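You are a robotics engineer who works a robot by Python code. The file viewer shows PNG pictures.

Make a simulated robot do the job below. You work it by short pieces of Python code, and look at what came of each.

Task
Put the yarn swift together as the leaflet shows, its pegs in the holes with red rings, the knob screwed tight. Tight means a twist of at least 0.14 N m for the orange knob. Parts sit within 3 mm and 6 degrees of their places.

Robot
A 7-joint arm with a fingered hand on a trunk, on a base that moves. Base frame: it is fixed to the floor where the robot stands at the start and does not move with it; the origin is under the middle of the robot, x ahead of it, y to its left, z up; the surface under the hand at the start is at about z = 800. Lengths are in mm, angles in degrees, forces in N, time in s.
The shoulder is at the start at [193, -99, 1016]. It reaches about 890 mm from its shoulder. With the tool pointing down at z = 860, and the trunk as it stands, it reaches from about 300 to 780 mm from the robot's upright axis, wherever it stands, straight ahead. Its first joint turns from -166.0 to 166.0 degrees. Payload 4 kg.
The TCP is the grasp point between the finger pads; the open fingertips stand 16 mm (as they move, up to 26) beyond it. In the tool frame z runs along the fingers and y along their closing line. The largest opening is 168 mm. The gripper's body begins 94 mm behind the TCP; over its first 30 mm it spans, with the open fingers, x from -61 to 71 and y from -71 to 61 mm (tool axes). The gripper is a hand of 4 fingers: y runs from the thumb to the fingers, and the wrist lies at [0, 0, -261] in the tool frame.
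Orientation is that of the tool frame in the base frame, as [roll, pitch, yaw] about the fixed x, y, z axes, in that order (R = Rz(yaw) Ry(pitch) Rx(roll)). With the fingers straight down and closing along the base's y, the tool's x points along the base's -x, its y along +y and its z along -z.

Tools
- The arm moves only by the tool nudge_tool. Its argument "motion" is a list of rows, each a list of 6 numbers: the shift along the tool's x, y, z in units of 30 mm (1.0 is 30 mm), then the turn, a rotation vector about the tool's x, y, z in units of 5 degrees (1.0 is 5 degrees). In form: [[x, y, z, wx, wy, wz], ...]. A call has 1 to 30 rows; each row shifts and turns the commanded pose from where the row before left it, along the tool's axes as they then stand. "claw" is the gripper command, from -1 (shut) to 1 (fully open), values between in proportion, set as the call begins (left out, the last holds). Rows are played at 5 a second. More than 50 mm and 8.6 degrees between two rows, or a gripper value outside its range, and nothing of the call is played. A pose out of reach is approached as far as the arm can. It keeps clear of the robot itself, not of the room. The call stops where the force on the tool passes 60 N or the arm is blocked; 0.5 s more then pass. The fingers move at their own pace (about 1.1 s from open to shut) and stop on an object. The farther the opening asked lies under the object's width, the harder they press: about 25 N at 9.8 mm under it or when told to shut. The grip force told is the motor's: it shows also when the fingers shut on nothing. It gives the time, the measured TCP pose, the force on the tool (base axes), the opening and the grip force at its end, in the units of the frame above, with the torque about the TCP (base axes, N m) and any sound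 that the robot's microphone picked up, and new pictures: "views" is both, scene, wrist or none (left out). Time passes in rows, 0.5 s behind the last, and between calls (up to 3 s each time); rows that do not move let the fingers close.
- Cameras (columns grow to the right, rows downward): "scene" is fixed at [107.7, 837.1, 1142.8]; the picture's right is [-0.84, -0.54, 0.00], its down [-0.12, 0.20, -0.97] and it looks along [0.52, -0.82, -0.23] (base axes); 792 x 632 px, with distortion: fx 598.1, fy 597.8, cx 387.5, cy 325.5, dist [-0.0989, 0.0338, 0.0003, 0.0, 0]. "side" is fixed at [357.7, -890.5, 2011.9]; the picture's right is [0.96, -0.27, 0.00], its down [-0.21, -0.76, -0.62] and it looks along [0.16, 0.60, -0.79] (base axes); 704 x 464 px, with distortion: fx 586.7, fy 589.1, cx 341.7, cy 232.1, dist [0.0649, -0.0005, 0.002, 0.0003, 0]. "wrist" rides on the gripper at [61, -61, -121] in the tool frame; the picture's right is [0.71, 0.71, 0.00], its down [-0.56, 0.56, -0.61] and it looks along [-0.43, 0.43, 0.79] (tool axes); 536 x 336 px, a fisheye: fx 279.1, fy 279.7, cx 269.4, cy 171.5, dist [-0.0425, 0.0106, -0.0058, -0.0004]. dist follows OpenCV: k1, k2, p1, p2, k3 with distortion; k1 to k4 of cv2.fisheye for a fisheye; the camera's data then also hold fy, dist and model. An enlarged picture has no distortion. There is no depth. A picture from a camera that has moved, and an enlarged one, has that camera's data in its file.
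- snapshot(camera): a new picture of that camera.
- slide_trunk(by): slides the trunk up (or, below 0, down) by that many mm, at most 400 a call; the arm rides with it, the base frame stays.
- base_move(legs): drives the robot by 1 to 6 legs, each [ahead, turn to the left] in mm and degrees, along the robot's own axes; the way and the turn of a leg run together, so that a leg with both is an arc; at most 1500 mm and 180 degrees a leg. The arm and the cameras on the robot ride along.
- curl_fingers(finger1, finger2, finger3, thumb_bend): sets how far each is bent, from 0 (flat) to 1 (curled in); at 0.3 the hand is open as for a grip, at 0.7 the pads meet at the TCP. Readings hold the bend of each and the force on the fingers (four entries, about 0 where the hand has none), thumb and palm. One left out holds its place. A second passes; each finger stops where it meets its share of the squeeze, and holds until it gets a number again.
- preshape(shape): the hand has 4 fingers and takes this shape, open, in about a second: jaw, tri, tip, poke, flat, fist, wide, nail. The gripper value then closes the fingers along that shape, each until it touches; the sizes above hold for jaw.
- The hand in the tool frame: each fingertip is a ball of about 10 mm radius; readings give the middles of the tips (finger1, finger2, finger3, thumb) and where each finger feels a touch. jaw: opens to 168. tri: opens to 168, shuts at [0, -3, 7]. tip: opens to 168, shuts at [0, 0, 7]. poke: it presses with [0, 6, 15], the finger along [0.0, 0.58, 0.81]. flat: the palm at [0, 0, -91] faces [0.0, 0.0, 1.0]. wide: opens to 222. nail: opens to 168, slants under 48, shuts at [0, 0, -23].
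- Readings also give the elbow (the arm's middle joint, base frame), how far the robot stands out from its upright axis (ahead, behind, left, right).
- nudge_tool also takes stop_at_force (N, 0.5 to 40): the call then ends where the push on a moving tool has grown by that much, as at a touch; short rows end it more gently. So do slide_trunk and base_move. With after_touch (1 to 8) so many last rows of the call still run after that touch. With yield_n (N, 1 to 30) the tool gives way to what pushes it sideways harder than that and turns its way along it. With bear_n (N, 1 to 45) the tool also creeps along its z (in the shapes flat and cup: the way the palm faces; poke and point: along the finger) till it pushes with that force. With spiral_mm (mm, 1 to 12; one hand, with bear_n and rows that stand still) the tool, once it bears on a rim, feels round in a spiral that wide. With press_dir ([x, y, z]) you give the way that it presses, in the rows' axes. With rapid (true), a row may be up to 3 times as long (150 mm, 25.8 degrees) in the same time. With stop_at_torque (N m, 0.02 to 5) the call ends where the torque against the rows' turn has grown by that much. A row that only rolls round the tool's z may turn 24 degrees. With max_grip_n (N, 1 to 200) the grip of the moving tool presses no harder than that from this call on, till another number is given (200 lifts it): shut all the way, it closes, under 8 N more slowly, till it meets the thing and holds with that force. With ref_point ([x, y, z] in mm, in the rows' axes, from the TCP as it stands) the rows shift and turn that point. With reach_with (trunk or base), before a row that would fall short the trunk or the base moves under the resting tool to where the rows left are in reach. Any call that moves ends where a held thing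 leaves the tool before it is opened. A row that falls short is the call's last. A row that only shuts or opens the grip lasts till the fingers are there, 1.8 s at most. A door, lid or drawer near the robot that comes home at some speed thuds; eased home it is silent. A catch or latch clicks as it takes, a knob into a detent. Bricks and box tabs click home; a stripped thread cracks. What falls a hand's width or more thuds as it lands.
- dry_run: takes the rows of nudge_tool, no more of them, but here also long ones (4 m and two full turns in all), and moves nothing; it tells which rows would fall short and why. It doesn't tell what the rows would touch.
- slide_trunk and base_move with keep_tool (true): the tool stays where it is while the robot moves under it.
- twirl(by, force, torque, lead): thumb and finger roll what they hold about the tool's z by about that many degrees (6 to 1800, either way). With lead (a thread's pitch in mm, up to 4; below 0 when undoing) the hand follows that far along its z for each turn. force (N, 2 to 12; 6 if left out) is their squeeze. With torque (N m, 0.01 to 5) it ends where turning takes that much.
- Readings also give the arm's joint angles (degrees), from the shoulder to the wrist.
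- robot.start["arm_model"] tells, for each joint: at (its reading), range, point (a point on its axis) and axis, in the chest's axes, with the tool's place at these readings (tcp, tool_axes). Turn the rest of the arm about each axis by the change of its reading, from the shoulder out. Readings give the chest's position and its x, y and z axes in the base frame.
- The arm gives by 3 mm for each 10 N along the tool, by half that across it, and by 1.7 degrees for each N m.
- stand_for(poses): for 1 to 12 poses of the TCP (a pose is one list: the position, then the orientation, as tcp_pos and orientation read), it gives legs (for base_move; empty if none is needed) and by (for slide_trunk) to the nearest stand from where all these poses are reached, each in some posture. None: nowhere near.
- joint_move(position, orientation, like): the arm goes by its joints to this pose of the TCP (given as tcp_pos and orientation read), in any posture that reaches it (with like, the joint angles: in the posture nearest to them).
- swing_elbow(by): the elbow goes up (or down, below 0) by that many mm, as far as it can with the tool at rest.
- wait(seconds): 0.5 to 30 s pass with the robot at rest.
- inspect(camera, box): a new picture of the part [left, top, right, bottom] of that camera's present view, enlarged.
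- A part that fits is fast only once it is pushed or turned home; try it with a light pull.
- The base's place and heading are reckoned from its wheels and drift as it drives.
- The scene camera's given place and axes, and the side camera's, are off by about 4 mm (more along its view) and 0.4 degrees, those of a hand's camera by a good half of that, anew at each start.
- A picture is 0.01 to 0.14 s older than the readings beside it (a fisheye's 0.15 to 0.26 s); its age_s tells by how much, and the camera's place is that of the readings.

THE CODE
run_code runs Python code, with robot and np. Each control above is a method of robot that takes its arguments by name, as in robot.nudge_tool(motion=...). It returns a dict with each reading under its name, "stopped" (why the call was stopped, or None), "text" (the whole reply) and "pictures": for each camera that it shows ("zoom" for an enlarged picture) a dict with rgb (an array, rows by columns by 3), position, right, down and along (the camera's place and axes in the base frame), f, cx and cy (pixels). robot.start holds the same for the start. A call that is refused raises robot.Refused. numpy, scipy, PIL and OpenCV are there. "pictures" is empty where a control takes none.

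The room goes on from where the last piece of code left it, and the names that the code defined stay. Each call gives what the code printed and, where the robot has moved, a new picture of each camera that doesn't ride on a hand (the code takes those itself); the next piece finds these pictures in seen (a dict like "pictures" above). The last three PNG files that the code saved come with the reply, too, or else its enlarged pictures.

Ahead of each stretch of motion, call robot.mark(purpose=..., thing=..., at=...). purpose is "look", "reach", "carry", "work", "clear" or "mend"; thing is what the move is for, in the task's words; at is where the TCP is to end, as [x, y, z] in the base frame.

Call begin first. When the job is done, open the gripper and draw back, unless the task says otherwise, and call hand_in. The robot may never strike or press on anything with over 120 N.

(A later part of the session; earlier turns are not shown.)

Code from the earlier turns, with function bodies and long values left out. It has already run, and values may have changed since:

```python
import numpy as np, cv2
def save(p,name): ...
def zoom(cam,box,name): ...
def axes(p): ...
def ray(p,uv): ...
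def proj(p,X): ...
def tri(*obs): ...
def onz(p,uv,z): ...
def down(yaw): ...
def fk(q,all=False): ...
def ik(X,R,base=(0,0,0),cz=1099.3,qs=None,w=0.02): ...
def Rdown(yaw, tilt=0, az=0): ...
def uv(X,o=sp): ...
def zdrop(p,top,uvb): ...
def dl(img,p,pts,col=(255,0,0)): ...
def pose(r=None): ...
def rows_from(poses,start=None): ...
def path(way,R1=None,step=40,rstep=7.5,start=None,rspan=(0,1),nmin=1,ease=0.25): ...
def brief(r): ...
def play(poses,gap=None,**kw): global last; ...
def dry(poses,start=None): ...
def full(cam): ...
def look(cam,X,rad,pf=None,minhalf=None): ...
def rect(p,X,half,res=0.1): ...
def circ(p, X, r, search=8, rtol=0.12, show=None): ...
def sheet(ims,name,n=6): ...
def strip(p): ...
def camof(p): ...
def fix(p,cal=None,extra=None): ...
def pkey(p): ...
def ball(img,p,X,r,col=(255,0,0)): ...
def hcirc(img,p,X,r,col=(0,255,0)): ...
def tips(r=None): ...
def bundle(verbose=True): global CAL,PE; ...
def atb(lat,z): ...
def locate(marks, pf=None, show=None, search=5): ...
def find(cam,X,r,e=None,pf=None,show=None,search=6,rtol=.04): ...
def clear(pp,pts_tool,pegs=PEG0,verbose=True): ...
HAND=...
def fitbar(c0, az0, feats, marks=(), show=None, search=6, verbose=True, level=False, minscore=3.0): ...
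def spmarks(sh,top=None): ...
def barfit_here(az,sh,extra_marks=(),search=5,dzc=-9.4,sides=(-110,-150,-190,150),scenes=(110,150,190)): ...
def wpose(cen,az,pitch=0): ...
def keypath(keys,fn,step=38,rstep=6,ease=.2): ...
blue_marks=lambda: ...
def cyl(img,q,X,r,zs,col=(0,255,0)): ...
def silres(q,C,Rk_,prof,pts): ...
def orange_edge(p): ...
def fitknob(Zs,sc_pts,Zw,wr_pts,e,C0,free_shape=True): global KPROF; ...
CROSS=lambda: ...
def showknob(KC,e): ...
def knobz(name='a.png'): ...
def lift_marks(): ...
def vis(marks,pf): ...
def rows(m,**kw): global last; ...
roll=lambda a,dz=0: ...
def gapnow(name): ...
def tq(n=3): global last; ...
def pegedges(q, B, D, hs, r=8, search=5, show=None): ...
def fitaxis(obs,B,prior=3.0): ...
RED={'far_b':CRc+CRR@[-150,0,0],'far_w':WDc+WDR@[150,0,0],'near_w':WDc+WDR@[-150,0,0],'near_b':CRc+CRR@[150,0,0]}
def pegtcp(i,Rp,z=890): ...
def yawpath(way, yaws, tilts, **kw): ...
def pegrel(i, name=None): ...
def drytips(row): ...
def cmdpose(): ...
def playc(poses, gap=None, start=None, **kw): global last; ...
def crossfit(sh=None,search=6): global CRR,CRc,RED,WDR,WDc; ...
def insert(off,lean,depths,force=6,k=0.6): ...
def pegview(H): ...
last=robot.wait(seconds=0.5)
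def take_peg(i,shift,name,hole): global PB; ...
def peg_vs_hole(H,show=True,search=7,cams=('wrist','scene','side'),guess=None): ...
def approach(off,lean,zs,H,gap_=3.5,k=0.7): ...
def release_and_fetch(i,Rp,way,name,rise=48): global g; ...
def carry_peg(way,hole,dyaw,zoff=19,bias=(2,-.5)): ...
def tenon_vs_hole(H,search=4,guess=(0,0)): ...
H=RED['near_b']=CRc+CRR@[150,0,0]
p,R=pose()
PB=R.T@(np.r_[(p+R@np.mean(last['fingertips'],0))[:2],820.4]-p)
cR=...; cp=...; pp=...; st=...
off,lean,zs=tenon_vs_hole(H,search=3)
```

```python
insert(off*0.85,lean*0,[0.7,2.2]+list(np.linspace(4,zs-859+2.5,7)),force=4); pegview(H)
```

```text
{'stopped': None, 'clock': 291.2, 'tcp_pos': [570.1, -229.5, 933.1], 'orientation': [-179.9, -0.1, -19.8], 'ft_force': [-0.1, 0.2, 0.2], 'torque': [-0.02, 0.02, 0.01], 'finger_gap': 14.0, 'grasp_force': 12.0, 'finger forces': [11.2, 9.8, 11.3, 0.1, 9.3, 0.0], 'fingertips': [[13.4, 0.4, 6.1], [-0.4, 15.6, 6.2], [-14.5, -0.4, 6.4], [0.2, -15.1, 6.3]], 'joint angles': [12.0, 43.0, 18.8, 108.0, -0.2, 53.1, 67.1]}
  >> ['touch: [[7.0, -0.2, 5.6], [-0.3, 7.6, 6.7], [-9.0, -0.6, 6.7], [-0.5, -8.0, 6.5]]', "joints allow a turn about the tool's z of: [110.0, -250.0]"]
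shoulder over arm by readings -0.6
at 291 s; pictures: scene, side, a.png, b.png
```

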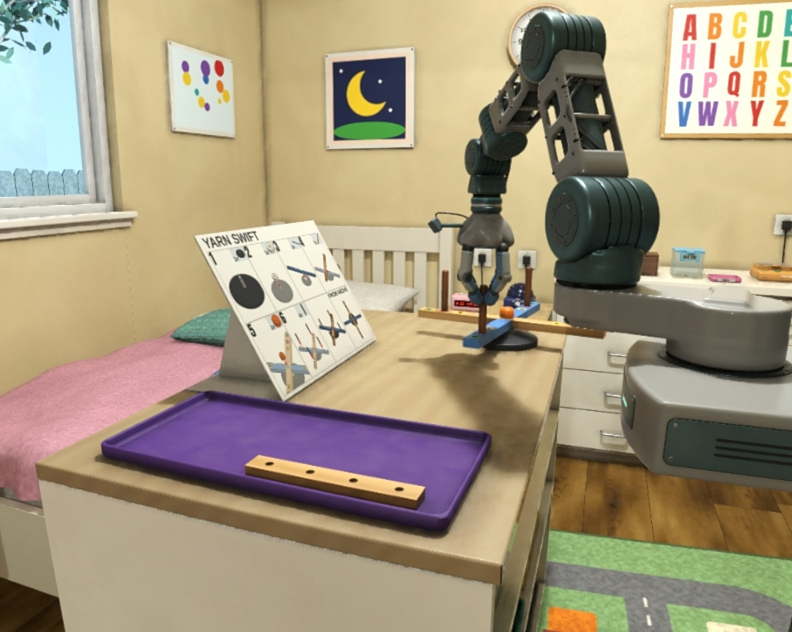

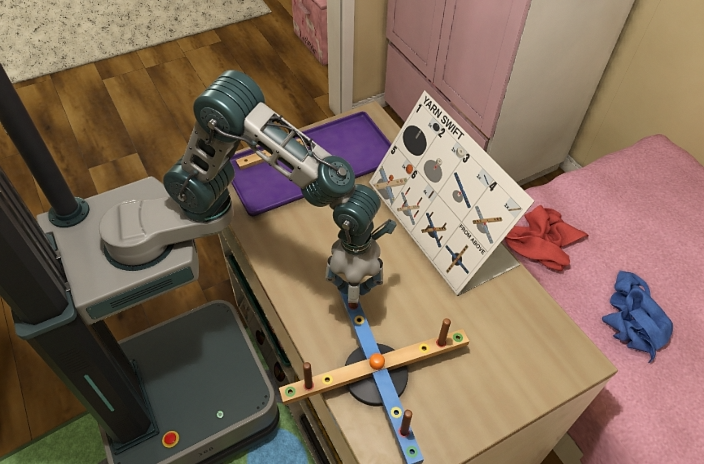

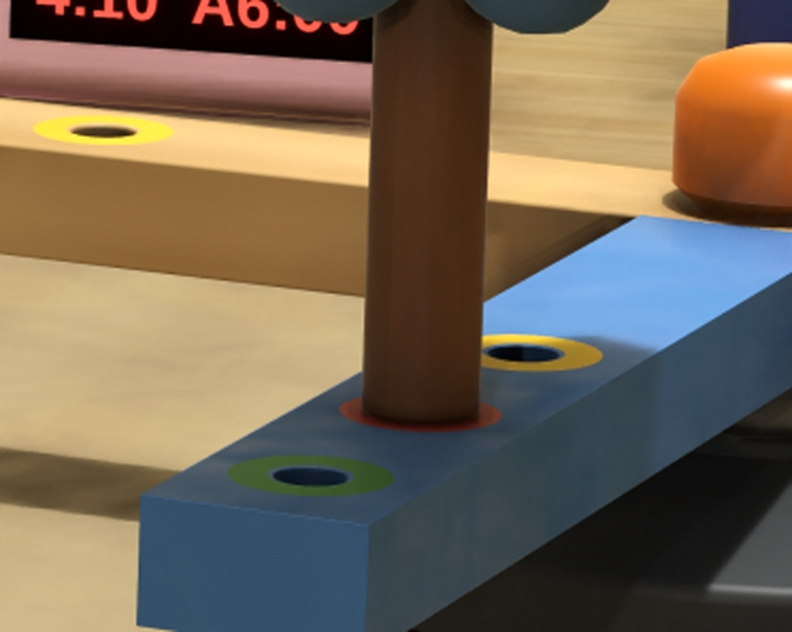

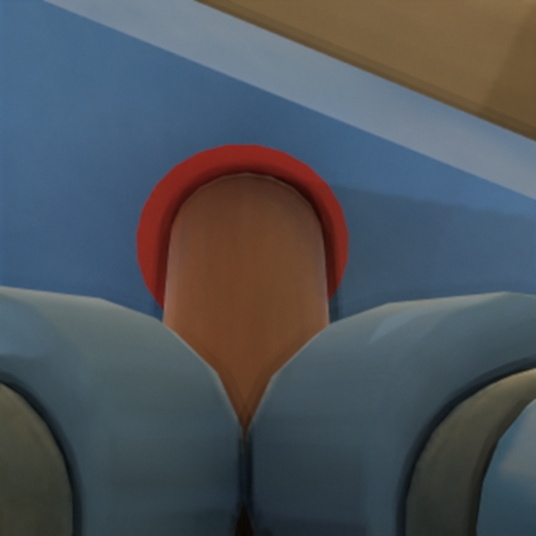

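```python
cp,cR=cmdpose()
robot.mark(purpose='clear',thing='fourth peg',at=[535,-130,1050])
playc([(cp,cR)]*2+[(cp+[0,0,d],cR) for d in (5,17,35,55)],start=(cp,cR),gap=36)
cp,cR=cmdpose()
pp=keypath([np.r_[cp],np.r_[cp+[-8,20,32]],np.array([535.,-130,1050])],lambda k:(k[:3],cR),step=40,rstep=8,ease=.25)
t=robot.dry_run(motion=rows_from(pp,(cp,cR)))['text'];print(t.split('\n')[0]); print(np.array([p for p,_ in pp]).round(1))
if t.startswith('every') and last['finger_gap']>30:
    playc(pp+[pp[-1]],start=(cp,cR),gap=168)
save(look('scene',np.array([578,-378,885.]),230),'a.png')
save(look('side',np.array([578,-378,885.]),230),'b.png')
save(look('scene',H+[0,0,40],70),'c.png')
```

```text
{'stopped': None, 'clock': 293.6, 'tcp_pos': [570.3, -229.0, 986.3], 'orientation': [-180.0, -0.2, -19.6], 'ft_force': [0.3, 0.6, 0.5], 'torque': [0.01, 0.05, 0.0], 'finger_gap': 36.2, 'grasp_force': 0.0, 'finger forces': [0.1, 0.1, 0.0, 0.1, 0.1, 0.0], 'fingertips': [[26.6, 0.1, 7.3], [0.2, 27.5, 5.6], [-27.1, -0.4, 5.8], [-0.4, -28.5, 7.2]], 'joint angles': [12.8, 42.1, 13.6, 103.7, -0.2, 62.6, 67.3]}
  >> ["joints allow a turn about the tool's z of: [110.0, -250.0]"]
every row is in reach
[[ 568.  -223.4  999.4]
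 [ 559.9 -202.5 1024.1]
 [ 549.7 -173.9 1040.7]
 [ 539.3 -143.1 1049.1]
 [ 535.  -130.  1050. ]]
{'stopped': None, 'clock': 295.0, 'tcp_pos': [532.4, -128.7, 1052.3], 'orientation': [180.0, -0.2, -19.7], 'ft_force': [-0.9, -0.6, 0.6], 'torque': [0.0, 0.01, -0.02], 'finger_gap': 168.2, 'grasp_force': 0.1, 'finger forces': [0.0, 0.1, 0.0, 0.0, 0.1, 0.1], 'fingertips': [[93.8, 0.2, 7.4], [0.5, 94.3, 7.7], [-93.9, -0.8, 7.3], [-0.5, -93.9, 6.8]], 'joint angles': [3.6, 45.4, -5.9, 113.4, -0.1, 72.3, 73.3]}
  >> ["joints allow a turn about the tool's z of: [100.0, -270.0]"]
at 295 s; pictures: scene, side, a.png, b.png, c.png
```

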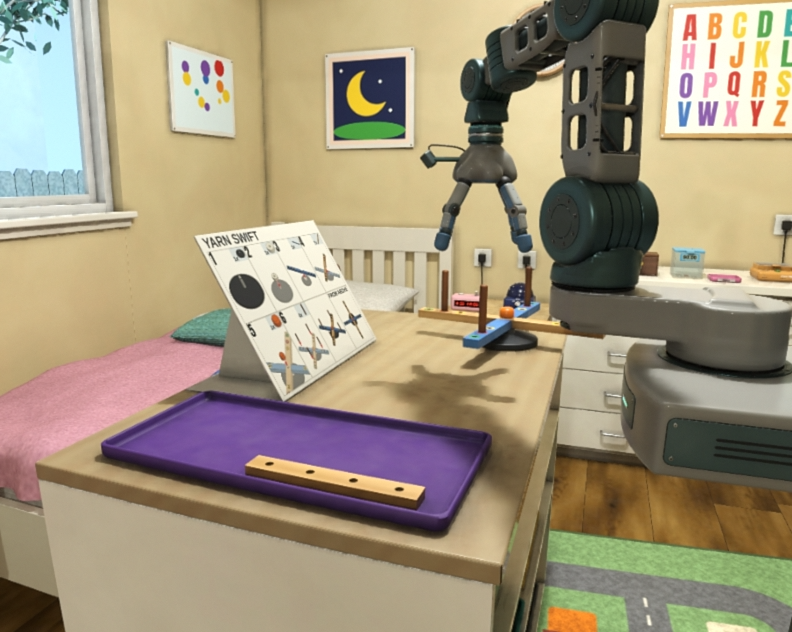

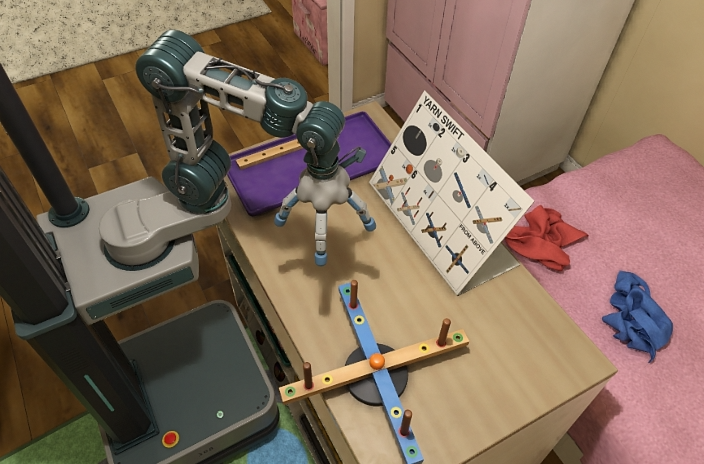

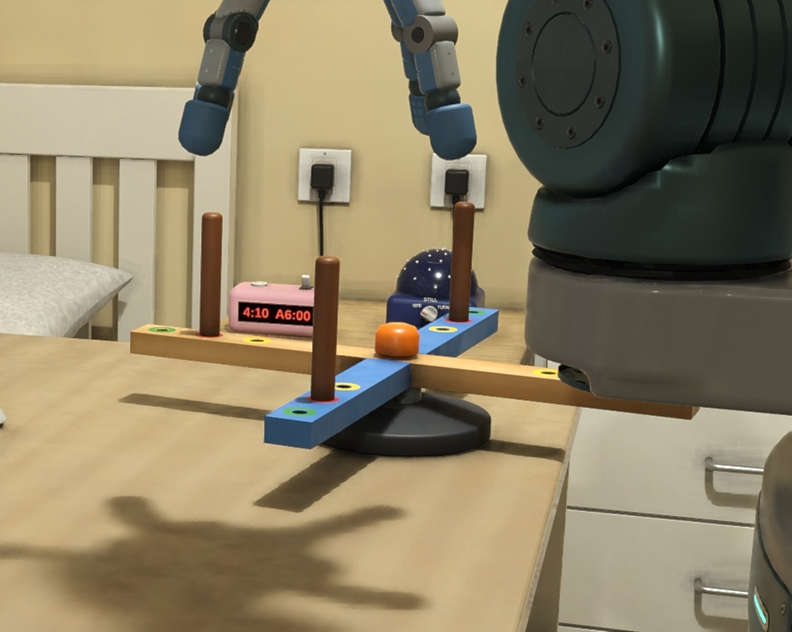

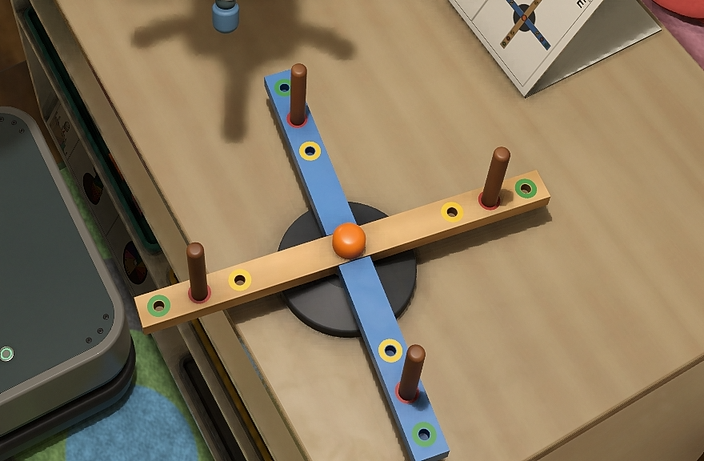

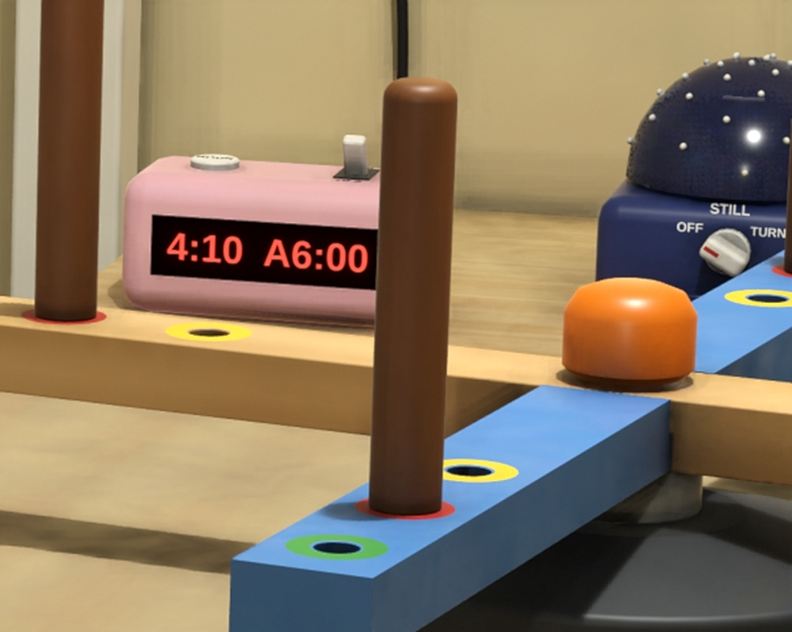

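```python
from PIL import Image
r=robot.inspect(camera='side',box=[360,85,545,300]); Image.fromarray(r['pictures']['zoom']['rgb']).save('a.png')
ims=[]
for k,X in RED.items():
    p=look('side',np.array(X)+[0,0,30],75); ims.append(Image.fromarray(p['rgb']).resize((528,348)))
W=Image.new('RGB',(1056,696))
for i,im in enumerate(ims[:4]): W.paste(im,((i%2)*528,(i//2)*348))
W.save('b.png'); print(list(RED))
r=robot.inspect(camera='scene',box=[185,215,385,405]); Image.fromarray(r['pictures']['zoom']['rgb']).save('c.png')
```

```text
['far_b', 'far_w', 'near_w', 'near_b']
at 295 s; pictures: a.png, b.png, c.png
```

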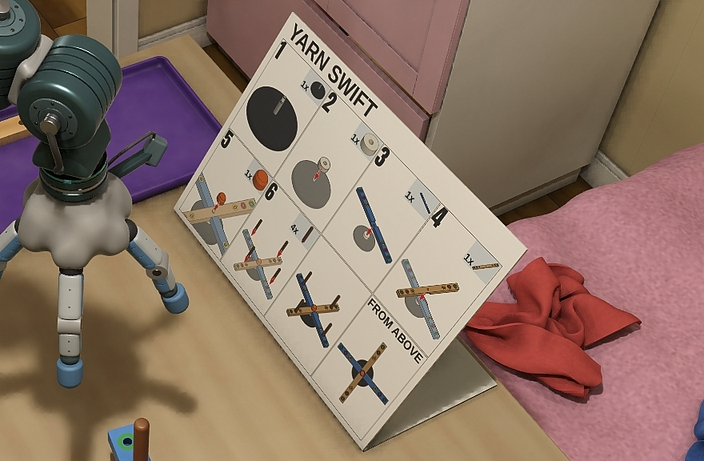

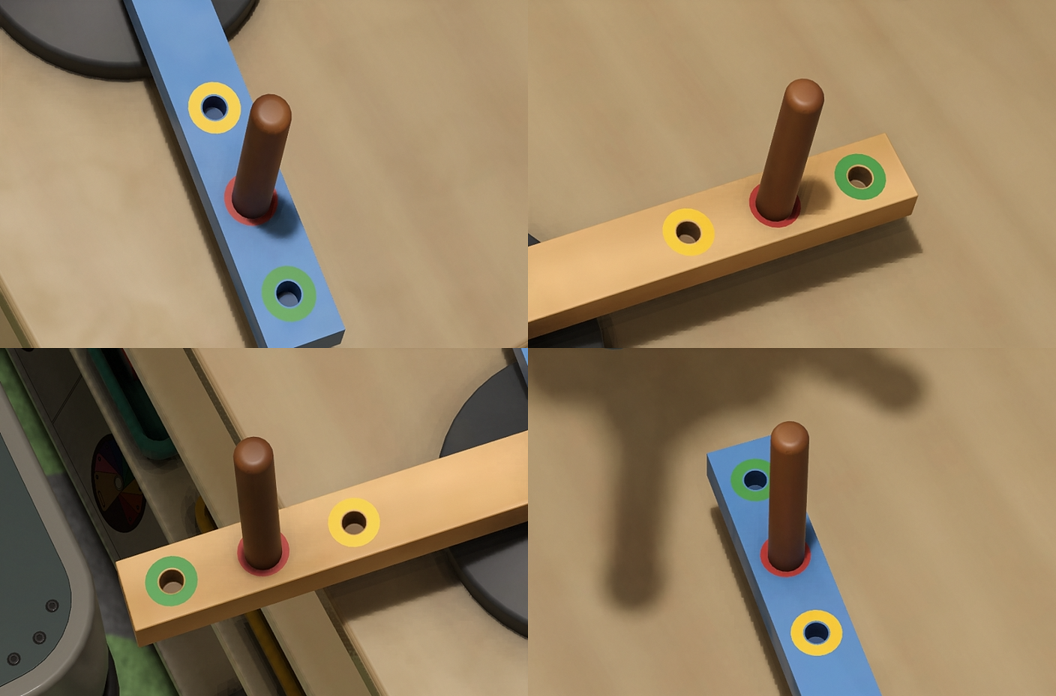

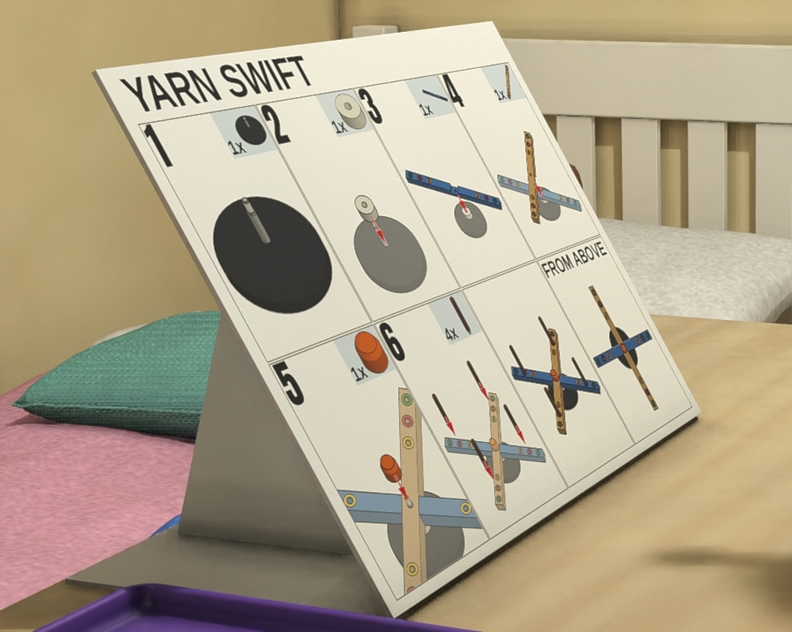

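Request:
hand_in()

```text
Handed in.
```

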